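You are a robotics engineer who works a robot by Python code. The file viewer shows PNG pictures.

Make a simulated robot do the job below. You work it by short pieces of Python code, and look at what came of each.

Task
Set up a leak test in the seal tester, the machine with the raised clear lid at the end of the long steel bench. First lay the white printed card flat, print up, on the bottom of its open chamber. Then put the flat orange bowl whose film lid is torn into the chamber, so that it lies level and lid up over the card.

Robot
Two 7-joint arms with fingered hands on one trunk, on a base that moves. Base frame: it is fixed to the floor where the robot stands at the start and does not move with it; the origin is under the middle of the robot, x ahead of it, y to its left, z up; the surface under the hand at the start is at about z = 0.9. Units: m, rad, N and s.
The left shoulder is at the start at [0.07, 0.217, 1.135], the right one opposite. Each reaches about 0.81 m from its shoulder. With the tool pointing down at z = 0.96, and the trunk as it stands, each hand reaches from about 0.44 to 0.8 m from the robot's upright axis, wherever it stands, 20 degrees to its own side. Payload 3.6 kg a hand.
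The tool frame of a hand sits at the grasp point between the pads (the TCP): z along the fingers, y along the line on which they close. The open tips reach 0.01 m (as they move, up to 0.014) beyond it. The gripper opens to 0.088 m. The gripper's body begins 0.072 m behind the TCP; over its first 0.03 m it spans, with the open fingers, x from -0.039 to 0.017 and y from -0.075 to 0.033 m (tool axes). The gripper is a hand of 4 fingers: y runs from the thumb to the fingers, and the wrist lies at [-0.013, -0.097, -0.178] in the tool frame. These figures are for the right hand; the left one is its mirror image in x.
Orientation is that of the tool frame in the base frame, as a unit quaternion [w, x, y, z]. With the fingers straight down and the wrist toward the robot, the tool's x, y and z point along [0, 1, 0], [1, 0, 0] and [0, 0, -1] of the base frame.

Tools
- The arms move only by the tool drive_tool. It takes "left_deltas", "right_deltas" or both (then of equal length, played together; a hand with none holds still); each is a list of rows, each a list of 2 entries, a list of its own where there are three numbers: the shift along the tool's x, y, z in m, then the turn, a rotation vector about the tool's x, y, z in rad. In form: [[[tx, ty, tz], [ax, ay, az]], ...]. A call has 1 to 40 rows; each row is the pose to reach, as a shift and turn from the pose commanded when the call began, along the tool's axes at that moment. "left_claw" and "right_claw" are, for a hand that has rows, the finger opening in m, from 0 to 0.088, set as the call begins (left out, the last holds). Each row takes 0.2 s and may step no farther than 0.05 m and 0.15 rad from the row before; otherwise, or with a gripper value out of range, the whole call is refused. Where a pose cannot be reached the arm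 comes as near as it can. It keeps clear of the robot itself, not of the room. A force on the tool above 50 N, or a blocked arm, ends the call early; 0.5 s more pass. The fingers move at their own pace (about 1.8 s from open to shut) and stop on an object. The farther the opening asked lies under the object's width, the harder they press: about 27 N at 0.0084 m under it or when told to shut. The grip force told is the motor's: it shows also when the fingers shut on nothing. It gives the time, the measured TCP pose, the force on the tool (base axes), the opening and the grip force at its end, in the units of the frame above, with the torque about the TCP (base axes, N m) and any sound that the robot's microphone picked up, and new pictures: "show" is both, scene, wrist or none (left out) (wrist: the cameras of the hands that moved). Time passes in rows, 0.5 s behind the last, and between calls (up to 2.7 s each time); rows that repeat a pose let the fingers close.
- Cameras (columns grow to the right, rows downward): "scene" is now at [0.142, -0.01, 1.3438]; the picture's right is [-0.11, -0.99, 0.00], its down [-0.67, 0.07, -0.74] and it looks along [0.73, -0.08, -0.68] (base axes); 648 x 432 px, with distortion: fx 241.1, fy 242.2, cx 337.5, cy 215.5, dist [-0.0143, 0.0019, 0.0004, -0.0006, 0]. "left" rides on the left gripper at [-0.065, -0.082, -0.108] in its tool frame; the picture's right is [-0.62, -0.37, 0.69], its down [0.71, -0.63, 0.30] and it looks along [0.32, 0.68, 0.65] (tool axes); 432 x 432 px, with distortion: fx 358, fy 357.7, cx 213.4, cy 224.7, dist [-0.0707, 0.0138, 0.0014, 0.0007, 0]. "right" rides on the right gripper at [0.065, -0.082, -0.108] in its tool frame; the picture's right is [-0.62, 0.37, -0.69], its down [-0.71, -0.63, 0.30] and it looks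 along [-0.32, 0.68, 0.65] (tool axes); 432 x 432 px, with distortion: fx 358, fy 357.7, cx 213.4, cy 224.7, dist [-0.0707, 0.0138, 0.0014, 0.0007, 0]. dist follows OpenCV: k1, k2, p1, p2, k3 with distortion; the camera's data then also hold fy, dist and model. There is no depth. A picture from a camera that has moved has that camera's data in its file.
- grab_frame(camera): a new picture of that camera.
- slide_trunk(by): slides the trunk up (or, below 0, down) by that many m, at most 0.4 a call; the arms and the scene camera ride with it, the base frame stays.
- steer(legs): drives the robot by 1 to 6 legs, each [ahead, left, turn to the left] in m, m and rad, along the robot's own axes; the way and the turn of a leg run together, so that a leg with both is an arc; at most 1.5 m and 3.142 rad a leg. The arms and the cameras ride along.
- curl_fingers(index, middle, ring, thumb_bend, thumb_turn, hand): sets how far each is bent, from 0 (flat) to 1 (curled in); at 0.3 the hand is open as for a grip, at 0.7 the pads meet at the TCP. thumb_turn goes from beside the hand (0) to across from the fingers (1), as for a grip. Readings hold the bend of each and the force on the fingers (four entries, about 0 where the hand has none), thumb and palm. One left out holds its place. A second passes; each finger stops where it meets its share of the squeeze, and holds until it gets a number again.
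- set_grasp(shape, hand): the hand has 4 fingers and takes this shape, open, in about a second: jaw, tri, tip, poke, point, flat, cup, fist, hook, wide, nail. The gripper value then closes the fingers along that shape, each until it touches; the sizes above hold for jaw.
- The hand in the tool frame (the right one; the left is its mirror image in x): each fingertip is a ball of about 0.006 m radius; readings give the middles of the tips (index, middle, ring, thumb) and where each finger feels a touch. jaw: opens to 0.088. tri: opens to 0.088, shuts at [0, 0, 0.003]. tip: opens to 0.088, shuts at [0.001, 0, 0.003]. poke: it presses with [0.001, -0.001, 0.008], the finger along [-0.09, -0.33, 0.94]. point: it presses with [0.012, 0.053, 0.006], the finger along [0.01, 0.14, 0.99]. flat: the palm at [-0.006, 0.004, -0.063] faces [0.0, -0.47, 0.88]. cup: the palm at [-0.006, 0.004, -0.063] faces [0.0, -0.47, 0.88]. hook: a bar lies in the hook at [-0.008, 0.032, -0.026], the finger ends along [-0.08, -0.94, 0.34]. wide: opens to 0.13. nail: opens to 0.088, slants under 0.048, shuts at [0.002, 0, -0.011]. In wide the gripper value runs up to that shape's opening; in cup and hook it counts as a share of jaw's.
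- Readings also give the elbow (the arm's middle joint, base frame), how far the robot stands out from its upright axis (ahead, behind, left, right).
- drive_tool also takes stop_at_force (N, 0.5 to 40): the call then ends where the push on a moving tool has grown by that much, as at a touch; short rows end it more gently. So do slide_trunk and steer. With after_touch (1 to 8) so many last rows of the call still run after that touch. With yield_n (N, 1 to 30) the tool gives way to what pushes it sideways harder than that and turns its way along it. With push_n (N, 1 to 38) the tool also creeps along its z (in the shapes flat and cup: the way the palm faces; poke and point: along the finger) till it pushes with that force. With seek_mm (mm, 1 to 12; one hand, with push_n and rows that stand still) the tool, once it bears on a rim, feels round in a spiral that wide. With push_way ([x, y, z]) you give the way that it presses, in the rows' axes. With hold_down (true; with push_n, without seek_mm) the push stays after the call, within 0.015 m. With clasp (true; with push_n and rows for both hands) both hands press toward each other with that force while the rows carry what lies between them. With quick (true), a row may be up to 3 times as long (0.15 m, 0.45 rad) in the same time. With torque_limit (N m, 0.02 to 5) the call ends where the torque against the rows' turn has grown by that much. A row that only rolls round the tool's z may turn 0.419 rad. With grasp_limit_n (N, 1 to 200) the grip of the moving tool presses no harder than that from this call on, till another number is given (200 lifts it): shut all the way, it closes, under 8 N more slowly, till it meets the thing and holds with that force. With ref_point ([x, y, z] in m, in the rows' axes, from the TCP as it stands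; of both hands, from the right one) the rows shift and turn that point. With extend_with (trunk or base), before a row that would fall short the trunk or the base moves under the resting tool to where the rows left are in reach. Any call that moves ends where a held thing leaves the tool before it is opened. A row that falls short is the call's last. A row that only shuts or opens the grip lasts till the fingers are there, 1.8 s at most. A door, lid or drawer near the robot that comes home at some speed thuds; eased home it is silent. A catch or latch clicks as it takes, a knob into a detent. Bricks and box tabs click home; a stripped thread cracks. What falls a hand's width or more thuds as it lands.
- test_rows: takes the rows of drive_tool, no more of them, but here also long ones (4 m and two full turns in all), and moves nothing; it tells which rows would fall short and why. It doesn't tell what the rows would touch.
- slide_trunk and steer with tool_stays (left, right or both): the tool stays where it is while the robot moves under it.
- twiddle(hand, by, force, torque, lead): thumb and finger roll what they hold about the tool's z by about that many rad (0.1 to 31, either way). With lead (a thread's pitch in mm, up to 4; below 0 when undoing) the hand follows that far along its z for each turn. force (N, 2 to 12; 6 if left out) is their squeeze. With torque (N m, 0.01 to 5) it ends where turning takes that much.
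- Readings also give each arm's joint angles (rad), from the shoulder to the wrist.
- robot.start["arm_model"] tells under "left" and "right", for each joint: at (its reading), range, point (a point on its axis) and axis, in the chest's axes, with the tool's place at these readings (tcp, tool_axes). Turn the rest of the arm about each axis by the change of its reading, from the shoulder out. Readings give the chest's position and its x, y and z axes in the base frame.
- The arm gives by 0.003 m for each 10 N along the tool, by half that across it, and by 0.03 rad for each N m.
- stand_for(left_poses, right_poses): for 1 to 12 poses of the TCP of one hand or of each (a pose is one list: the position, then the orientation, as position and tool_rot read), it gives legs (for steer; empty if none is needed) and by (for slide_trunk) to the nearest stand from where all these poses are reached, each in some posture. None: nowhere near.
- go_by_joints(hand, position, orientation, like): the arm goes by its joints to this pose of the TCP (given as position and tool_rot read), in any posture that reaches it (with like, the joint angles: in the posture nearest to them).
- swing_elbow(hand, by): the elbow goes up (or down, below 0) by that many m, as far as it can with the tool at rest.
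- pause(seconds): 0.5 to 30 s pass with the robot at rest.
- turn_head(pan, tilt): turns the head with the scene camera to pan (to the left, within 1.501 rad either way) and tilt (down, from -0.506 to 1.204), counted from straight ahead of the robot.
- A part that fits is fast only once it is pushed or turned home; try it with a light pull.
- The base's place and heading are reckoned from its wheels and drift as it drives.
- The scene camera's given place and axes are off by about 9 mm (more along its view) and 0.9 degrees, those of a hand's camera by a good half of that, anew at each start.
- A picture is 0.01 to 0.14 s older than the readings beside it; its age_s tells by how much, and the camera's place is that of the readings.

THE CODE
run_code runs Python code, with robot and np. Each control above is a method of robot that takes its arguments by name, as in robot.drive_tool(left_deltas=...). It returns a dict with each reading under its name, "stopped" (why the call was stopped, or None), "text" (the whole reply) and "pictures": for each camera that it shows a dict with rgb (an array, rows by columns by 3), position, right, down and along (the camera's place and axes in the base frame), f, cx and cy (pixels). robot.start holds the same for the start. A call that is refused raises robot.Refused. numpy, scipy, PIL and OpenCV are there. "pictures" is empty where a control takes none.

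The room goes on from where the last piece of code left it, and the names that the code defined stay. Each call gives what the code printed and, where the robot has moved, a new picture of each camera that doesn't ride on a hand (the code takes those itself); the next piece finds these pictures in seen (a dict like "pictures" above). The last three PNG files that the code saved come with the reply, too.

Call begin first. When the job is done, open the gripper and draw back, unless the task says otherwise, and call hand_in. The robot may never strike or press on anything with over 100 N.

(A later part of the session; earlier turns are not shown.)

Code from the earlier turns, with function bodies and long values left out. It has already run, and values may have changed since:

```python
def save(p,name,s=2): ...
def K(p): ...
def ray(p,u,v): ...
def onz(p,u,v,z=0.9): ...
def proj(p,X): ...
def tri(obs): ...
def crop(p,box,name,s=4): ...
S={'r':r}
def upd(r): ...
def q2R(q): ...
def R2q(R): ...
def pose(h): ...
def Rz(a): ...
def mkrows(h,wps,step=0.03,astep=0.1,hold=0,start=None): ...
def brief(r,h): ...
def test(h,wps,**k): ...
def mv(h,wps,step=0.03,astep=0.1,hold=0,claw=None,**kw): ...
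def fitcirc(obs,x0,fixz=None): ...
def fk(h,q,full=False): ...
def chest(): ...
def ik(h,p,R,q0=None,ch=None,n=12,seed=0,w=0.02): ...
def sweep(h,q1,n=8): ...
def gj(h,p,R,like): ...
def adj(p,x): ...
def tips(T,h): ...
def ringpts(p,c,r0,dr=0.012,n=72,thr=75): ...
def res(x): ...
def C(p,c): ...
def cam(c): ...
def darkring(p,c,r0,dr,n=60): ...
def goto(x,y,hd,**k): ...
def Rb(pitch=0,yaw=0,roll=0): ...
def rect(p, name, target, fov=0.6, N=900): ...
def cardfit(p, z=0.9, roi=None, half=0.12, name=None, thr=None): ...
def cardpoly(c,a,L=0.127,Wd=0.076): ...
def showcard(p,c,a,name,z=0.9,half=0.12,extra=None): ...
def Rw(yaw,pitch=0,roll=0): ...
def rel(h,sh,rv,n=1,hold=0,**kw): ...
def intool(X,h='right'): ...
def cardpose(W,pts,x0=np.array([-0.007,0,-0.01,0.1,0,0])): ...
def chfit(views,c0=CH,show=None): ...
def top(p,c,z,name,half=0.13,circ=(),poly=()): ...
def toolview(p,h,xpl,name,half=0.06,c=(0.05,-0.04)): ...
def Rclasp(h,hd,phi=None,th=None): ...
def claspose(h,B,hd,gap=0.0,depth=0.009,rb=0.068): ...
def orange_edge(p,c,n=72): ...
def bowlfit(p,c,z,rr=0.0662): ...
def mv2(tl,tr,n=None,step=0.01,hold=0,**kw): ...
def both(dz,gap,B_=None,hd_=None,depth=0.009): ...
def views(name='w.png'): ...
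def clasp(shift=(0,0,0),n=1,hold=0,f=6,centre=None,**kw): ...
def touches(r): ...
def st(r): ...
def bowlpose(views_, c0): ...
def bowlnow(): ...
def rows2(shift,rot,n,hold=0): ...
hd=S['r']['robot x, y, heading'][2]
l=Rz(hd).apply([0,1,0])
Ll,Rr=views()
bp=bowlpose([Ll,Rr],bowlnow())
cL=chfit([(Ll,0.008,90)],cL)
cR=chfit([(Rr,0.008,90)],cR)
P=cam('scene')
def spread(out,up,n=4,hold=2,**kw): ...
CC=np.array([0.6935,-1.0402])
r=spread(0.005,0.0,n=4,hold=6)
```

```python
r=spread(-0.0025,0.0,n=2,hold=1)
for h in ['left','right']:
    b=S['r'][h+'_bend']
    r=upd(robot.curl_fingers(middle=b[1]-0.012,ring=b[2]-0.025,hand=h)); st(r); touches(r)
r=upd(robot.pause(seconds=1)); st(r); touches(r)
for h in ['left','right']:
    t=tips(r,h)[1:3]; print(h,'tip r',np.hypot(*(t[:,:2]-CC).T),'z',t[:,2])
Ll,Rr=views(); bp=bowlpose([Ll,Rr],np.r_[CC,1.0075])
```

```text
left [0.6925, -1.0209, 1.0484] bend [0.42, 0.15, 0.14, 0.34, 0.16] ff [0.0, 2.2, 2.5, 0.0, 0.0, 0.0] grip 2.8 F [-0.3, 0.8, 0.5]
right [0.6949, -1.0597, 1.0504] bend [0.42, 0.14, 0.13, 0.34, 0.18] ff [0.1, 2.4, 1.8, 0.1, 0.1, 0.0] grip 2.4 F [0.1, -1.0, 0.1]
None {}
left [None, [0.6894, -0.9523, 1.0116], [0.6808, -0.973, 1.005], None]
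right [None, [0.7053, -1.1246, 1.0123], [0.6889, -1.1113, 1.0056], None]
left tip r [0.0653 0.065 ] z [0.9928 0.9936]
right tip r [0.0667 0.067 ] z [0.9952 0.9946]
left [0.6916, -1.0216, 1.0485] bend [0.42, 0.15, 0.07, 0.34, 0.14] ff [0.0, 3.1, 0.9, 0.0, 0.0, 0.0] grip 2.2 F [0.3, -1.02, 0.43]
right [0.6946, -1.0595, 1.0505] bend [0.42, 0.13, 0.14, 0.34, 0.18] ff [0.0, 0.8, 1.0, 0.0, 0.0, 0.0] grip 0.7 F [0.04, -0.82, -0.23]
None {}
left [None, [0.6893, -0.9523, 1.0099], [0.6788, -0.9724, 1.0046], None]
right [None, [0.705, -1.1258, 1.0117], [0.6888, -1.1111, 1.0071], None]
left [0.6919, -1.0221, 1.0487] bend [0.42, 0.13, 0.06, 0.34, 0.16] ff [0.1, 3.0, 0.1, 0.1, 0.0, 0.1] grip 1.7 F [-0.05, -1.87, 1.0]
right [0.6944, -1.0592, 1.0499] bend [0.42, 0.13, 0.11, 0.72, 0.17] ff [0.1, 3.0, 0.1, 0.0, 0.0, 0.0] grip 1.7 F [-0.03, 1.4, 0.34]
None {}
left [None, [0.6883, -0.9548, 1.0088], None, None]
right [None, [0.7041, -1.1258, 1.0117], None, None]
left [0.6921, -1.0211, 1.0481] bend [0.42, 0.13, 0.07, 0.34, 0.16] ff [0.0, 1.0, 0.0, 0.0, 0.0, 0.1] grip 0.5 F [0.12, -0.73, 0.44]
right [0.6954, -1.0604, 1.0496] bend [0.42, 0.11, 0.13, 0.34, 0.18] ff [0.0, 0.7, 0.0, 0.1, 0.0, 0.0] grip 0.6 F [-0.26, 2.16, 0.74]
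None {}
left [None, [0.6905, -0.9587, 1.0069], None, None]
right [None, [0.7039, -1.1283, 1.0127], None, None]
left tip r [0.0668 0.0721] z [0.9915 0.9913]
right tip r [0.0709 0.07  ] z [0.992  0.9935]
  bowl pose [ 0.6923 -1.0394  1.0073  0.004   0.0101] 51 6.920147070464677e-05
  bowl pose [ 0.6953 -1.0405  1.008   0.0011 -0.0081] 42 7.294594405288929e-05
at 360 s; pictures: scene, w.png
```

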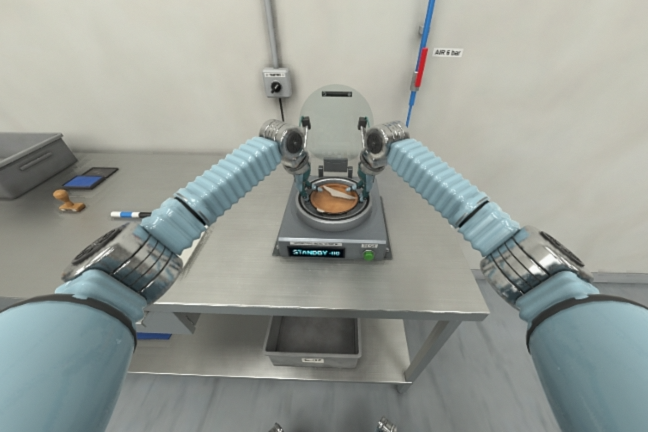

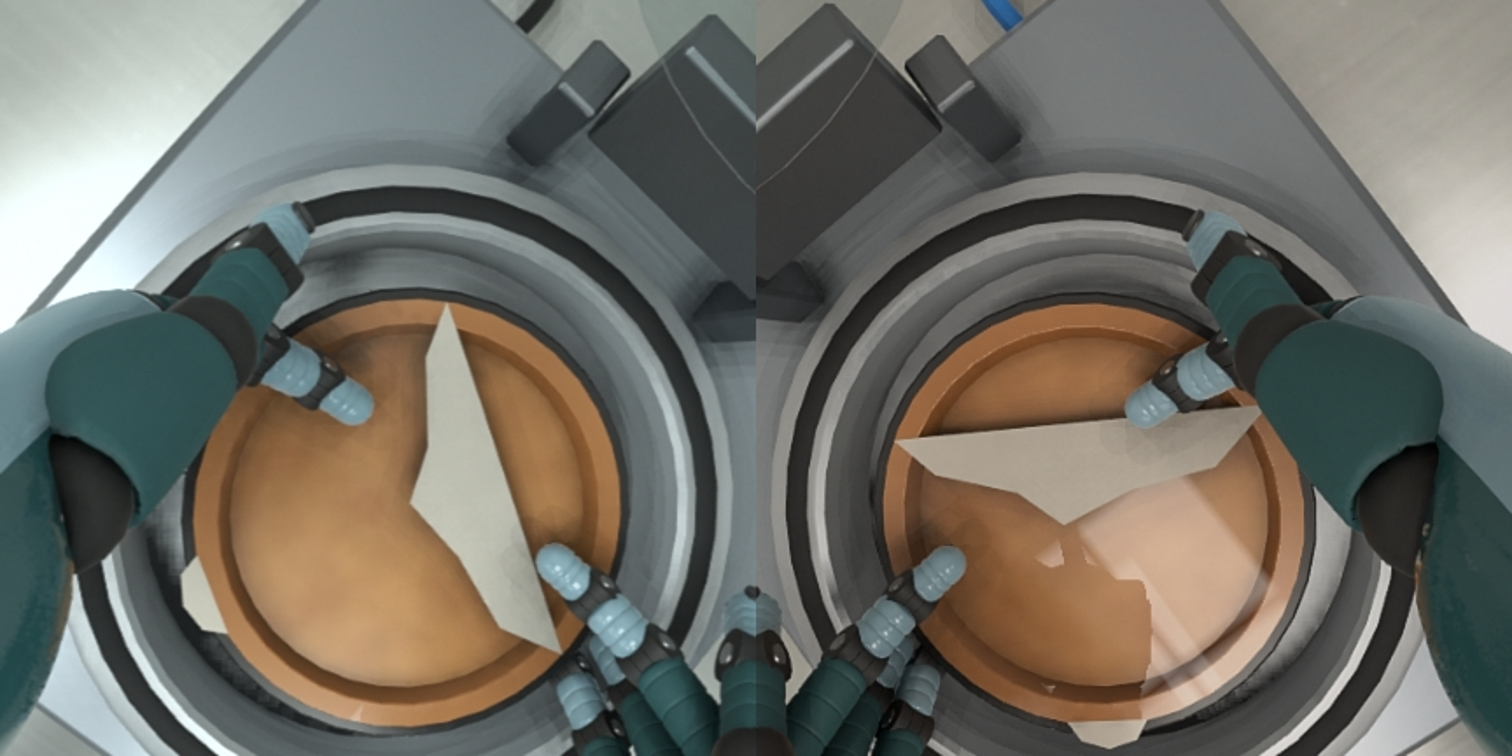

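```python
def inner_touch(r):
    for h in ['left','right']:
        p,R=pose(h)
        for i,t in enumerate(r.get(h+'_touch') or []):
            if t is not None and np.hypot(*((p+R.apply(t))[:2]-CC))<0.075 and r[h+'_finger forces'][i]>0.8: return True
    return False
for out,up in [(0.0015,0.005),(0.003,0.005),(0.0035,0.005)]:
    r=spread(out,up,n=3,hold=2); print('--')
    if inner_touch(r): print('touching bowl'); break
Ll,Rr=views(); bp=bowlpose([Ll,Rr],np.r_[CC,1.0075])
```

```text
left [0.693, -1.019, 1.0543] bend [0.42, 0.12, 0.06, 0.34, 0.16] ff [0.1, 1.7, 0.1, 0.1, 0.1, 0.0] grip 1.0 F [-0.03, 1.01, -0.81]
right [0.6958, -1.0615, 1.0534] bend [0.42, 0.12, 0.12, 0.34, 0.18] ff [0.0, 1.8, 0.4, 0.1, 0.1, 0.0] grip 0.9 F [-0.31, 0.05, -0.17]
None {}
left [None, [0.6991, -0.9695, 1.0064], None, None]
right [None, [0.7067, -1.1097, 1.0043], [0.692, -1.1107, 1.0047], None]
left tip r [0.0701 0.0741] z [0.997  0.9975]
right tip r [0.07   0.0718] z [0.9952 0.9972]
--
touching bowl
  bowl pose [ 0.6903 -1.0397  1.0087 -0.046  -0.0017] 57 9.067842940450876e-05
  bowl pose [ 0.6934 -1.0418  1.0097 -0.0191 -0.0131] 44 9.93142112217793e-05
at 363 s; pictures: scene, w.png
```

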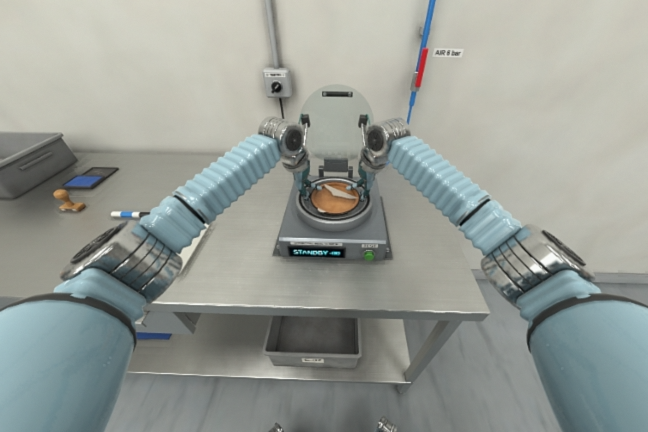

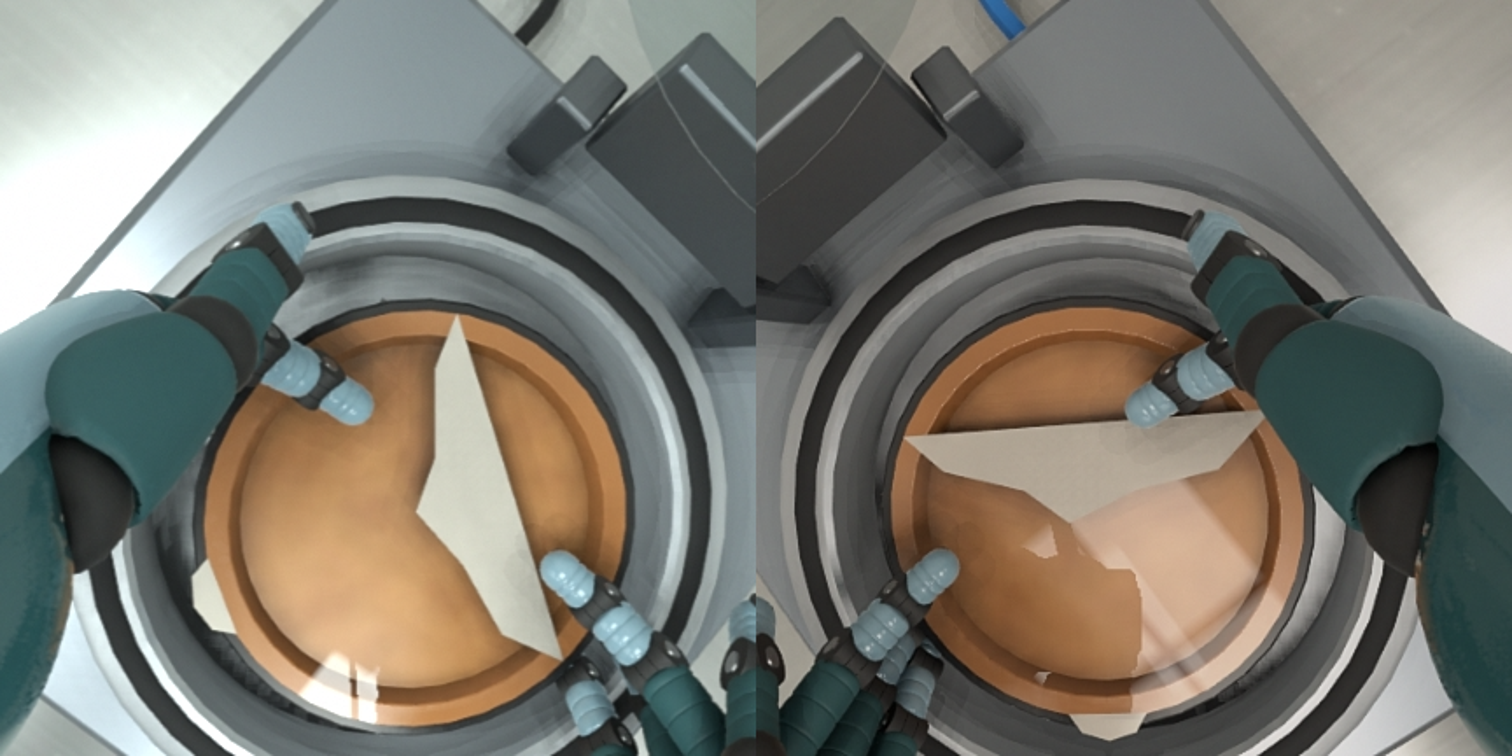

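```python
r=upd(robot.curl_fingers(middle=0.085,hand='left')); r=upd(robot.curl_fingers(middle=0.085,ring=0.085,hand='right'))
r=spread(0.0015,0.0,n=2,hold=3)
Ll,Rr=views(); bp=bowlpose([Ll,Rr],np.r_[CC,1.0075])
```

```text
left [0.6936, -1.0211, 1.0539] bend [0.42, 0.06, 0.06, 0.71, 0.07] ff [0.0, 3.0, 0.0, 0.0, 0.0, 0.1] grip 1.6 F [0.23, -3.59, 0.39]
right [0.6952, -1.0596, 1.055] bend [0.42, 0.09, 0.09, 0.72, 0.14] ff [0.1, 0.1, 2.0, 0.0, 0.0, 0.1] grip 1.1 F [0.09, 4.56, 0.46]
None {}
left [None, [0.6943, -0.9562, 1.0103], None, None]
right [None, None, [0.6889, -1.1261, 1.0126], None]
left tip r [0.076  0.0744] z [0.9938 0.9967]
right tip r [0.0715 0.0722] z [0.9957 0.9962]
  bowl pose [ 0.6937 -1.0381  1.0066  0.0034  0.0049] 48 9.544331877377882e-05
  bowl pose [ 0.6975 -1.0396  1.0095 -0.0004 -0.0005] 50 6.874258414572842e-05
at 367 s; pictures: scene, w.png
```

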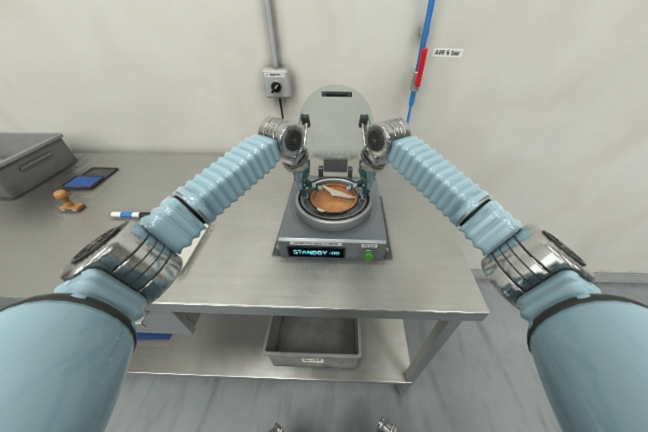

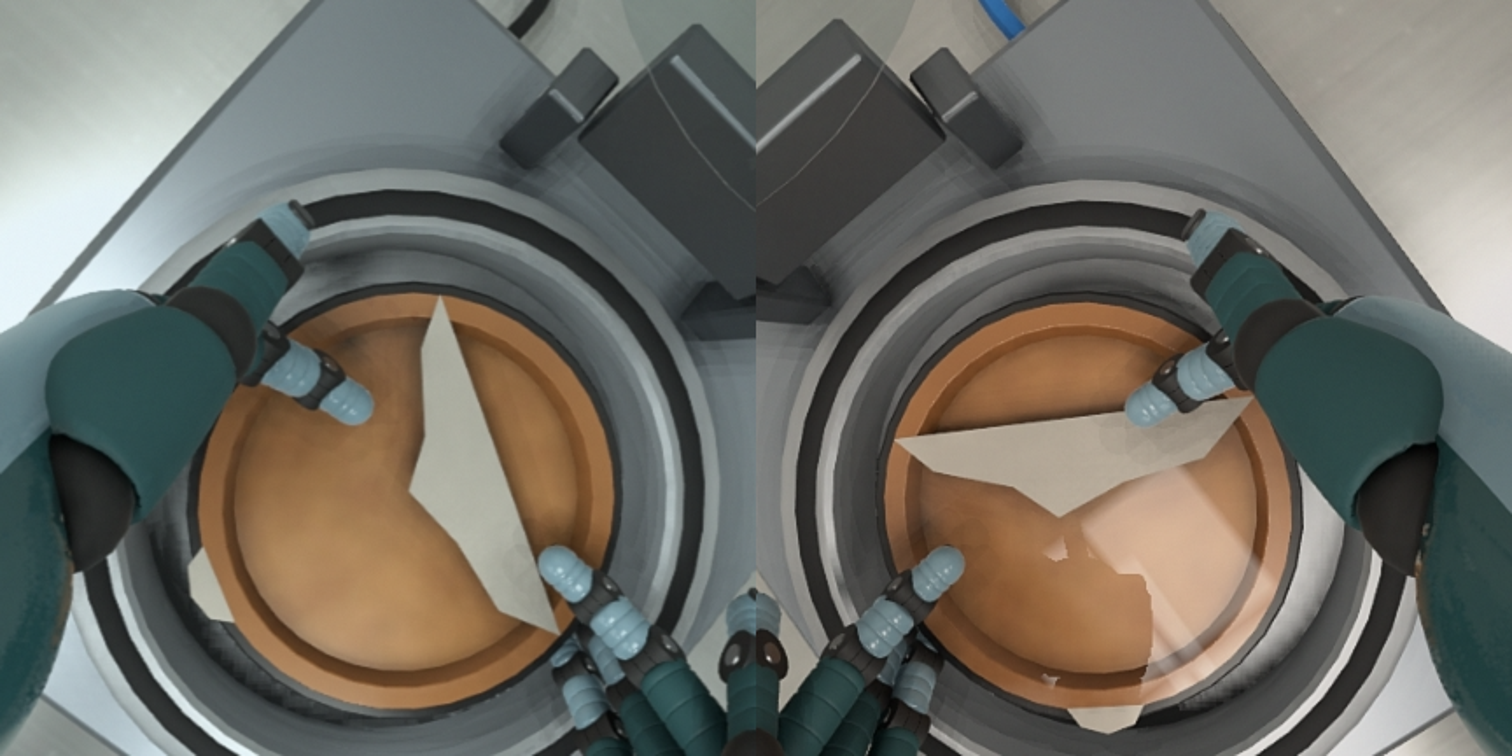

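```python
ok=True
for out,up in [(0.001,0.004),(0.002,0.004),(0.002,0.005),(0.003,0.010)]:
    r=spread(out,up,n=3,hold=1); print('--')
    if inner_touch(r): print('touching bowl'); ok=False; break
Ll,Rr=views(); bp=bowlpose([Ll,Rr],np.r_[CC,1.0075])
```

```text
left [0.6923, -1.0201, 1.0587] bend [0.42, 0.07, 0.06, 0.71, 0.07] ff [0.0, 4.2, 0.0, 0.0, 0.1, 0.1] grip 1.8 F [0.1, -3.3, 0.5]
right [0.6941, -1.0602, 1.0589] bend [0.42, 0.08, 0.08, 0.72, 0.15] ff [0.0, 1.4, 3.1, 0.0, 0.0, 0.0] grip 2.8 F [-0.3, 4.9, -0.1]
None {}
left [None, [0.6937, -0.9545, 1.0124], None, None]
right [None, [0.7061, -1.1264, 1.0134], [0.6895, -1.128, 1.0127], None]
left tip r [0.0755 0.0751] z [0.9989 1.0013]
right tip r [0.0744 0.0748] z [1.0004 1.0003]
--
left [0.692, -1.0165, 1.0628] bend [0.42, 0.07, 0.06, 0.71, 0.07] ff [0.0, 5.2, 0.0, 0.1, 0.0, 0.0] grip 2.5 F [-0.1, -3.2, 2.0]
right [0.695, -1.0634, 1.0623] bend [0.42, 0.09, 0.08, 0.72, 0.17] ff [0.1, 0.7, 3.2, 0.0, 0.0, 0.0] grip 1.9 F [-0.6, 3.6, 1.9]
None {}
left [None, [0.6943, -0.9532, 1.0124], None, None]
right [None, [0.7104, -1.1279, 1.0118], [0.691, -1.1283, 1.0113], None]
left tip r [0.0792 0.0786] z [1.0032 1.0061]
right tip r [0.0761 0.0781] z [1.004  1.0038]
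--
left [0.6917, -1.0152, 1.0676] bend [0.42, 0.08, 0.06, 0.71, 0.08] ff [0.0, 2.4, 0.0, 0.0, 0.0, 0.0] grip 0.7 F [-0.2, -1.8, 0.5]
right [0.6957, -1.0688, 1.0664] bend [0.42, 0.05, 0.1, 0.72, 0.17] ff [0.1, 1.3, 0.7, 0.0, 0.0, 0.1] grip 0.4 F [-0.3, 1.8, 1.7]
None {}
left [None, [0.6964, -0.9547, 1.0123], None, None]
right [None, [0.7182, -1.127, 1.0093], [0.6939, -1.1294, 1.0113], None]
left tip r [0.0798 0.08  ] z [1.008 1.011]
right tip r [0.0827 0.0811] z [1.0065 1.0091]
--
left [0.6924, -1.0112, 1.0765] bend [0.42, 0.08, 0.06, 0.71, 0.08] ff [0.1, 0.0, 0.0, 0.1, 0.0, 0.0] grip 0.0 F [0.5, 0.4, 0.4]
right [0.6964, -1.0682, 1.0765] bend [0.42, 0.04, 0.09, 0.72, 0.08] ff [0.1, 2.9, 0.0, 0.0, 0.0, 0.0] grip 1.3 F [-1.0, 2.8, 0.8]
None {}
left []
right [None, [0.7084, -1.1282, 1.0112], None, None]
left tip r [0.0832 0.0842] z [1.0186 1.0201]
right tip r [0.084  0.0813] z [1.015  1.0179]
--
  bowl pose [ 0.694  -1.0389  1.007  -0.001   0.0097] 65 7.55364255760893e-05
  bowl pose [ 0.698  -1.0399  1.0098 -0.0014  0.0038] 61 7.394865796643557e-05
at 372 s; pictures: scene, w.png
```

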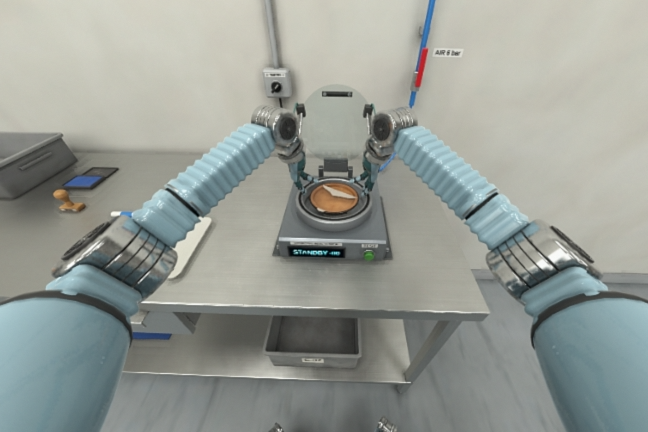

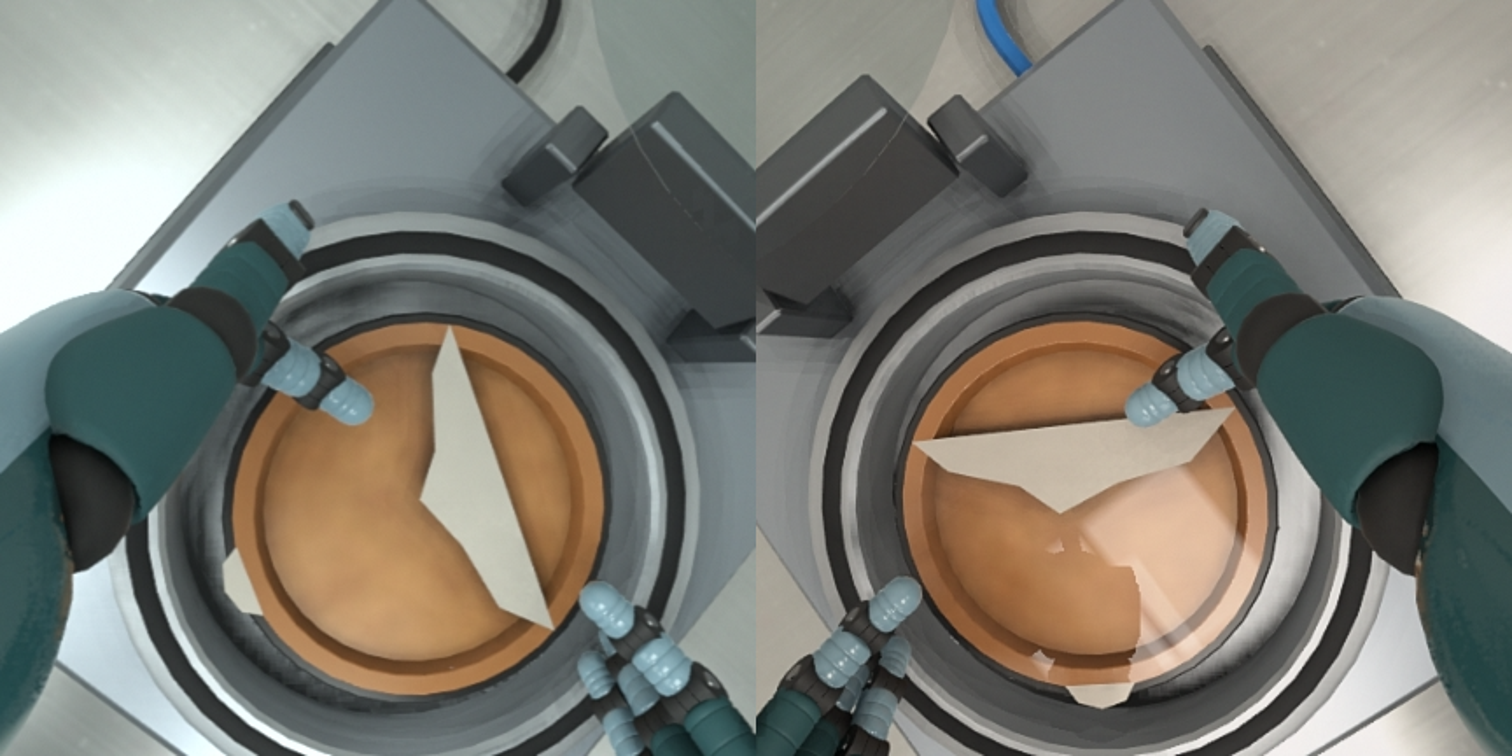

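```python
r=spread(0.0,0.02,n=4,hold=0)
r=spread(0.02,0.04,n=4,hold=2)
Ll,Rr=views('w1.png'); bp=bowlpose([Ll,Rr],np.r_[0.696,-1.0395,1.008])
cL=chfit([(Ll,0.008,90)],cL); cR=chfit([(Rr,0.008,90)],cR)
f=Rz(hd).apply([1,0,0])
pl,Rl=pose('left'); pr,Rr_=pose('right')
r=mv2((pl-0.17*f+0.08*l+[0,0,0.04],Rl),(pr-0.17*f-0.08*l+[0,0,0.04],Rr_),step=0.02,hold=2)
Ll,Rr=views('w2.png')
P=cam('scene'); crop(P,(258,70,418,290),'s.png',5)
```

```text
left [0.6925, -1.0098, 1.0954] bend [0.42, 0.08, 0.06, 0.71, 0.07] ff [0.0, 0.1, 0.0, 0.0, 0.0, 0.0] grip 0.0 F [-0.4, -1.1, -0.1]
right [0.6953, -1.0714, 1.0963] bend [0.42, 0.02, 0.08, 0.72, 0.06] ff [0.1, 0.1, 0.0, 0.1, 0.0, 0.0] grip 0.1 F [-0.8, 0.4, -0.2]
None {}
left []
right []
left tip r [0.0846 0.0858] z [1.0375 1.039 ]
right tip r [0.0922 0.086 ] z [1.0334 1.0387]
left [0.6925, -0.9914, 1.1371] bend [0.42, 0.08, 0.06, 0.71, 0.07] ff [0.0, 0.0, 0.0, 0.0, 0.0, 0.0] grip 0.1 F [-0.14, -0.11, -0.2]
right [0.6983, -1.0903, 1.1365] bend [0.42, 0.01, 0.08, 0.72, 0.06] ff [0.0, 0.0, 0.1, 0.1, 0.1, 0.0] grip 0.1 F [0.15, -0.25, 0.42]
None {}
left []
right []
left tip r [0.1029 0.1042] z [1.0792 1.0807]
right tip r [0.112  0.1049] z [1.0745 1.0788]
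  bowl pose [ 0.6932 -1.0392  1.008   0.004   0.0131] 65 6.352277096557946e-05
  bowl pose [ 0.6968 -1.0397  1.0097  0.0013 -0.0088] 43 4.470667577999299e-05
chamber [ 0.6906 -1.0401] 59 0.00033476685322413047
chamber [ 0.6947 -1.0386] 59 0.0005453412476327524
t 378.5 stopped: None | position=[0.5161, -0.9206, 1.1772] tool_rot=[0.18, 0.051, 0.879, -0.439] wrist_force=[0.1, -0.2, 0.0] moment=[0.01, 0.0, 0.04] finger_gap=0.0384 grip_force=0.0 finger forces=[0.0, 0.0, 0.1, 0.0, 0.1, 0.1] joint angles=[1.26, 0.932, -0.824, 1.927, 1.459, -1.637, 2.414] elbow=[0.2285, -0.6481, 1.1784] chest [0.0053, -1.0908, 1.2186]
  extra {'left_mean force': [0.07, 0.13, -0.14], 'right_mean force': [-0.09, -0.02, 0.2], "left joints allow a turn about the tool's z of": [1.571, -0.873], "right joints allow a turn about the tool's z of": [0.873, -1.571]}
t 378.5 stopped: None | position=[0.5323, -1.1796, 1.1766] tool_rot=[-0.451, 0.872, 0.117, 0.149] wrist_force=[-0.2, -0.4, -0.4] moment=[0.0, -0.01, 0.02] finger_gap=0.0376 grip_force=0.0 finger forces=[0.0, 0.0, 0.0, 0.0, 0.0, 0.1] joint angles=[1.218, 0.876, -0.768, 1.932, 1.419, -1.677, 2.421] elbow=[0.2908, -1.4918, 1.1715] chest [0.0053, -1.0908, 1.2186]
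  extra {'left_mean force': [0.07, 0.13, -0.14], 'right_mean force': [-0.09, -0.02, 0.2], "left joints allow a turn about the tool's z of": [1.571, -0.873], "right joints allow a turn about the tool's z of": [0.873, -1.571]}
at 378 s; pictures: scene, w1.png, w2.png, s.png
```

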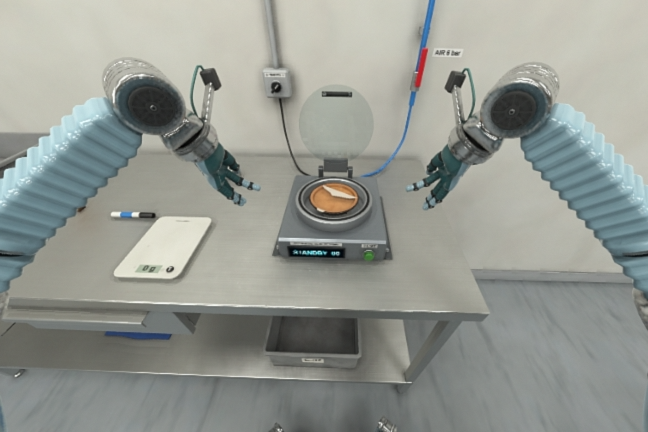

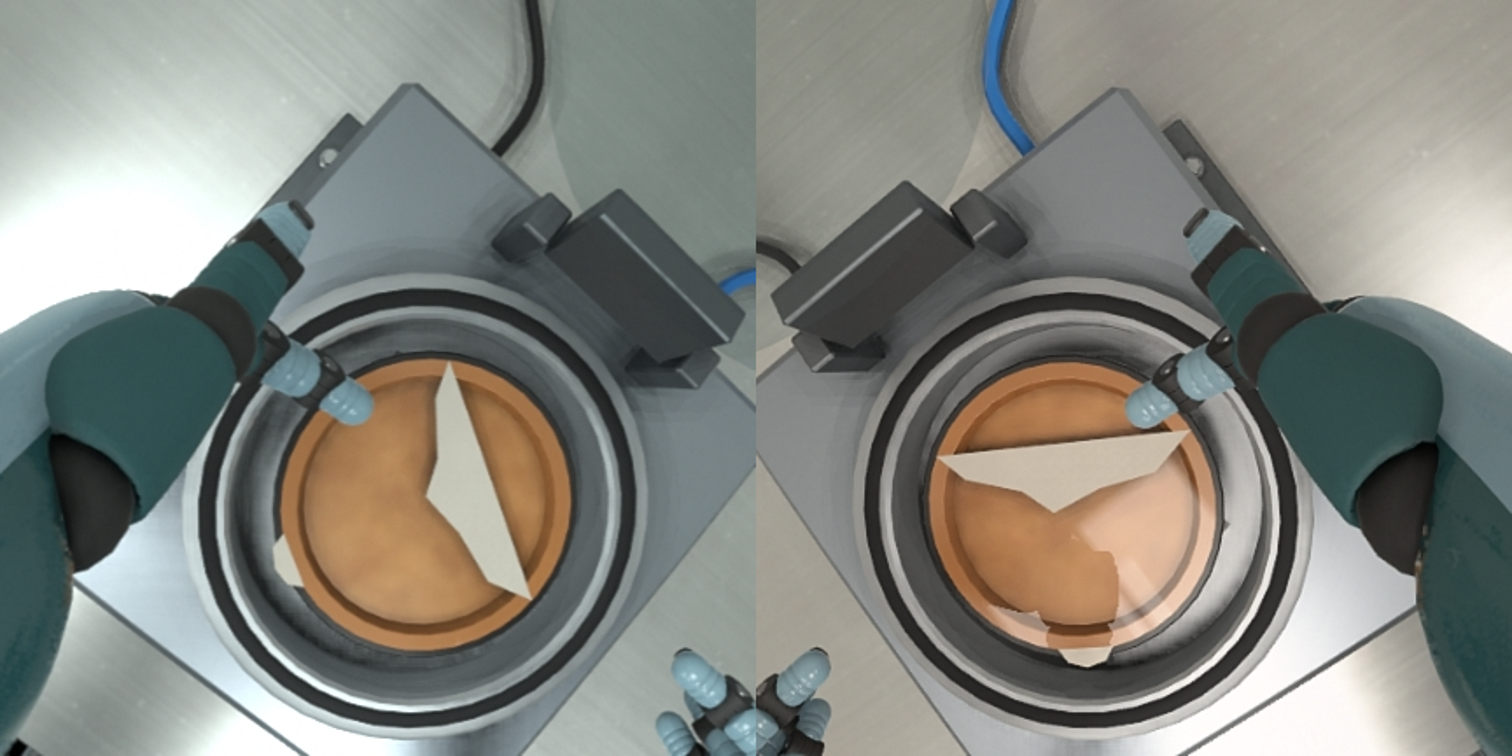

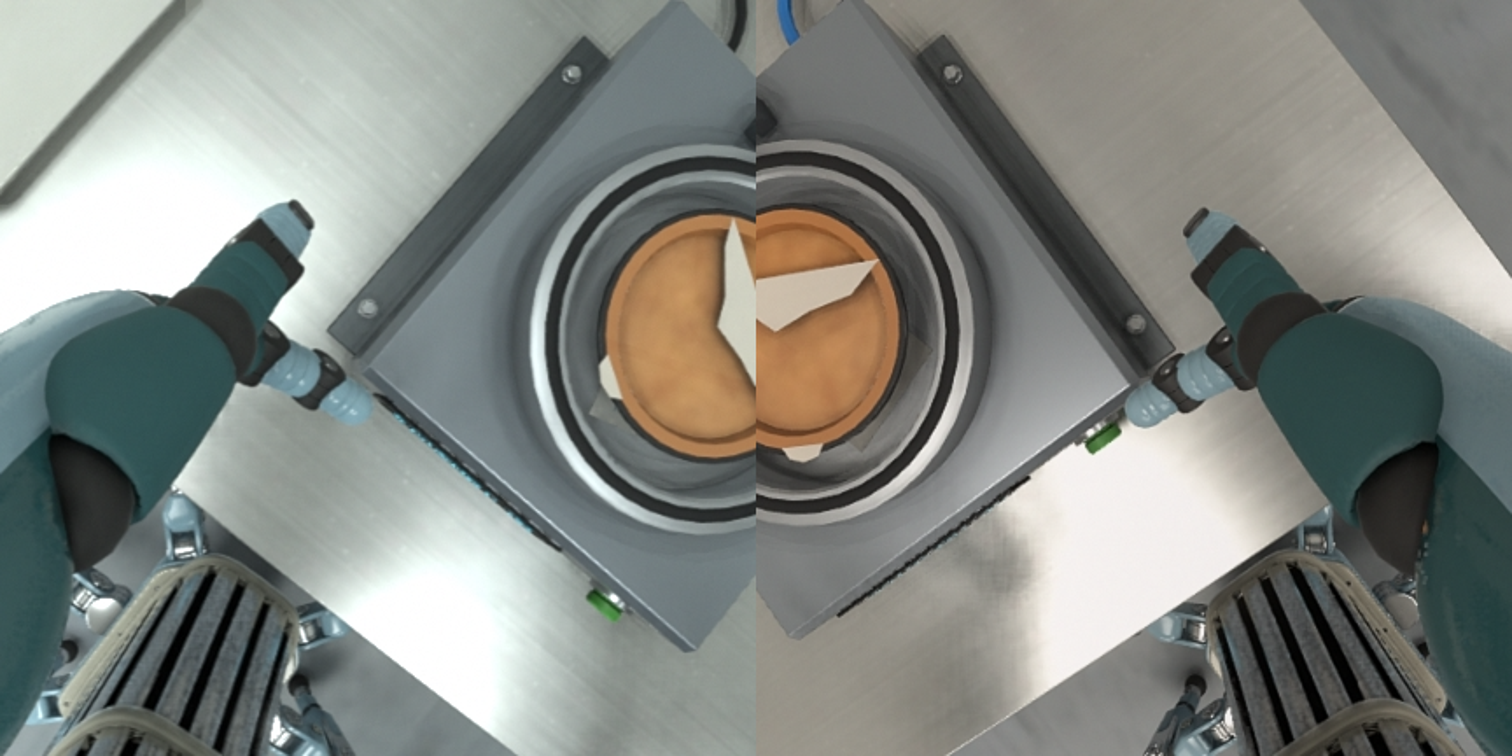

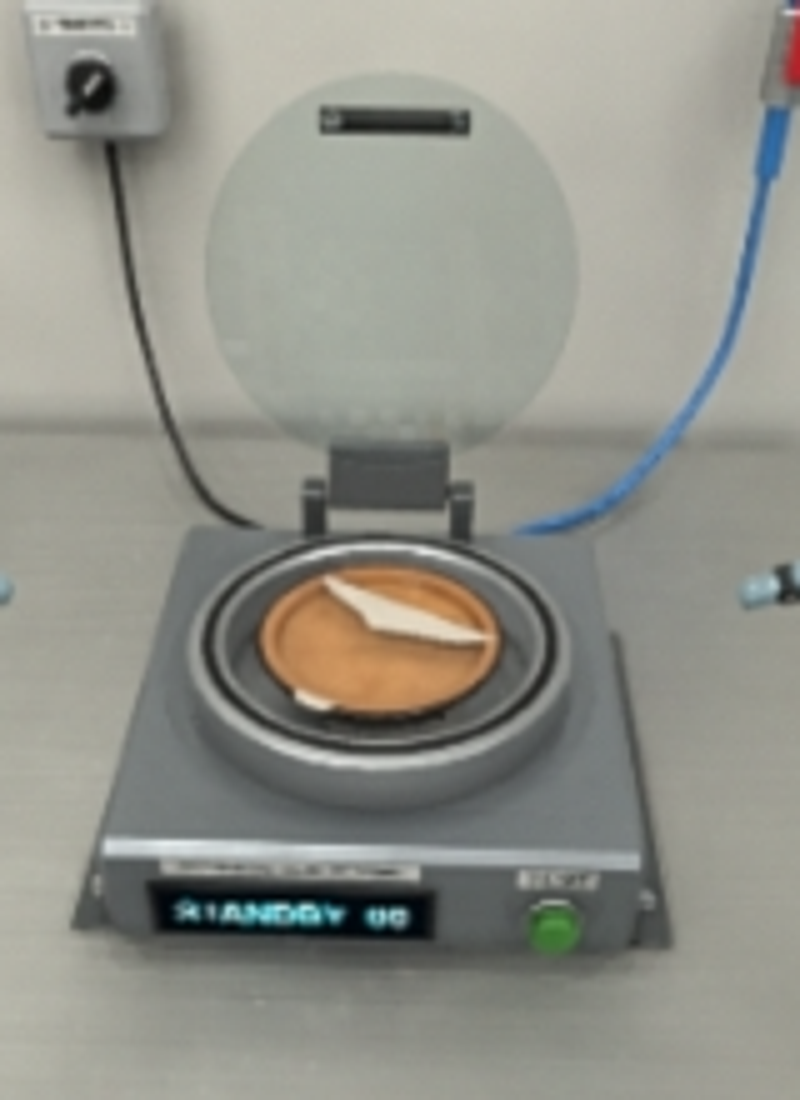

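```python
r=upd(robot.steer(legs=[[-0.2,0,0]]))
for h in ['left','right']: r=upd(robot.set_grasp(shape='jaw',hand=h))
r=upd(robot.turn_head(pan=0.6,tilt=0.65)); save(r['pictures']['scene'],'s1.png')
r=upd(robot.turn_head(pan=0.0,tilt=0.6)); crop(r['pictures']['scene'],(258,80,418,280),'s2.png',5)
print(r['left_finger_gap'],r['right_finger_gap'],r['left_position'],r['right_position'])
```

```text
0.0861 0.0825 [0.3151, -0.9376, 1.1761] [0.3281, -1.1967, 1.1774]
at 387 s; pictures: scene, s1.png, s2.png
```

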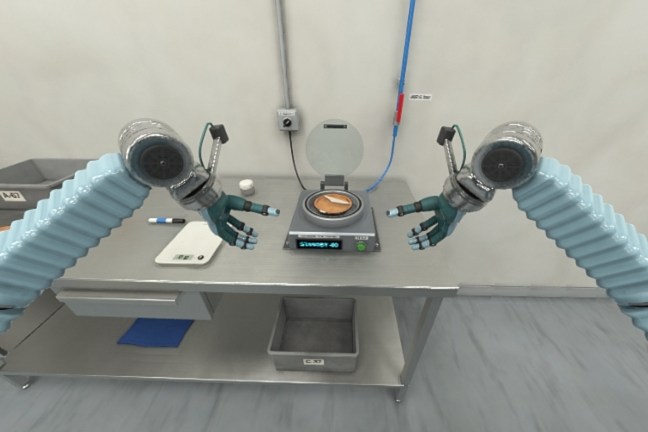

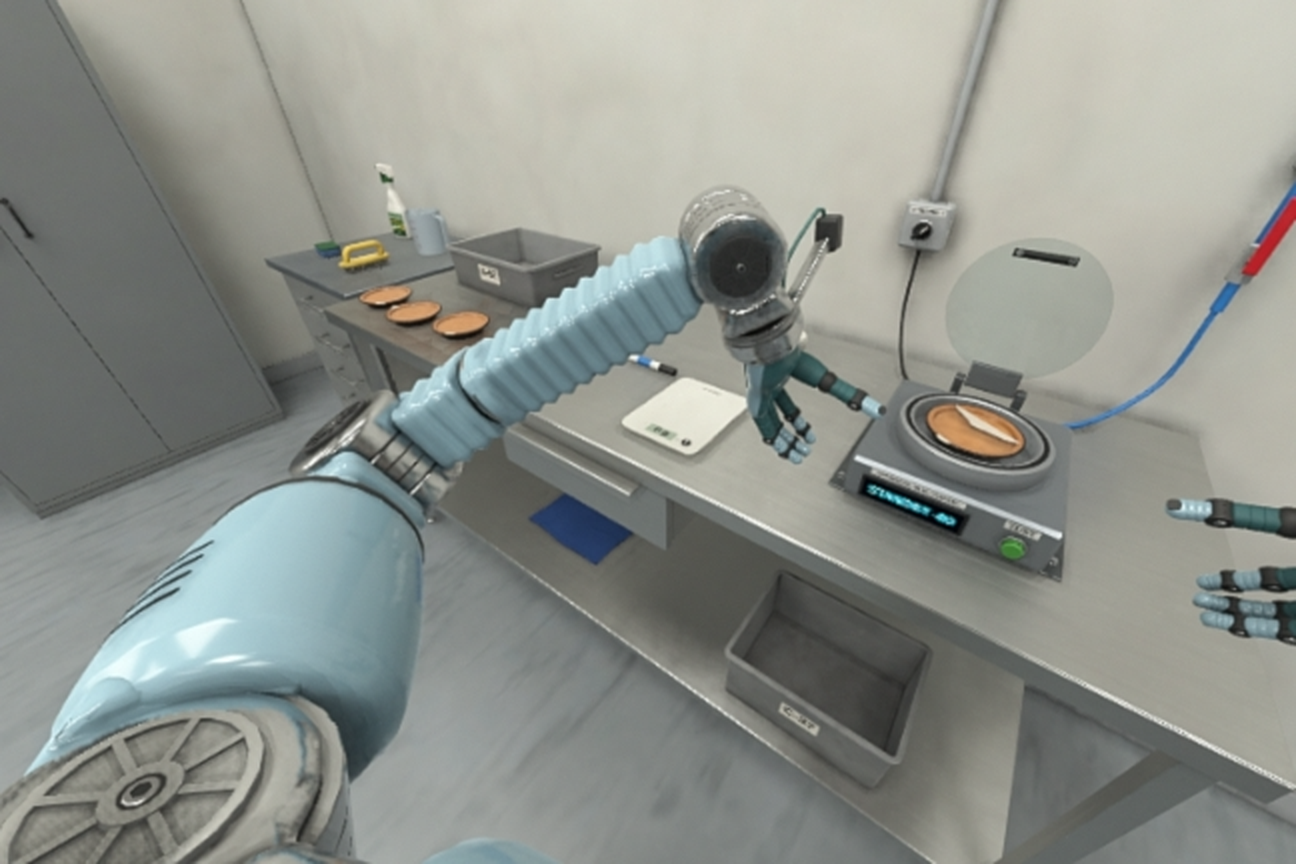

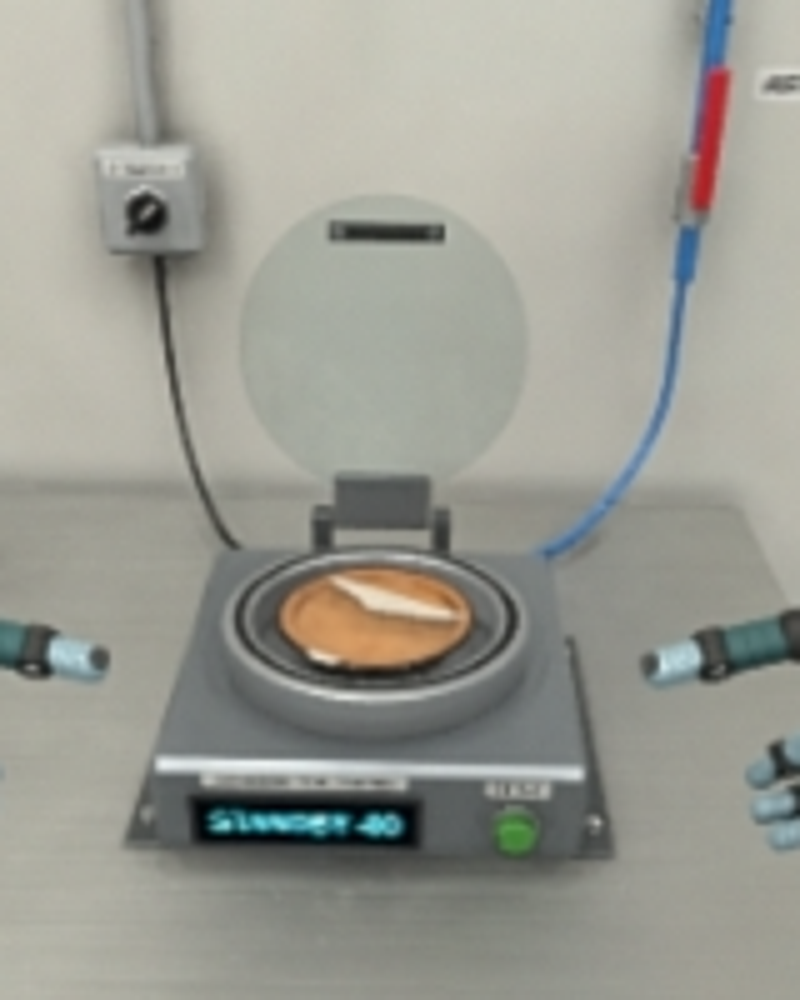

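Request:
hand_in()

```text
Handed in.
```

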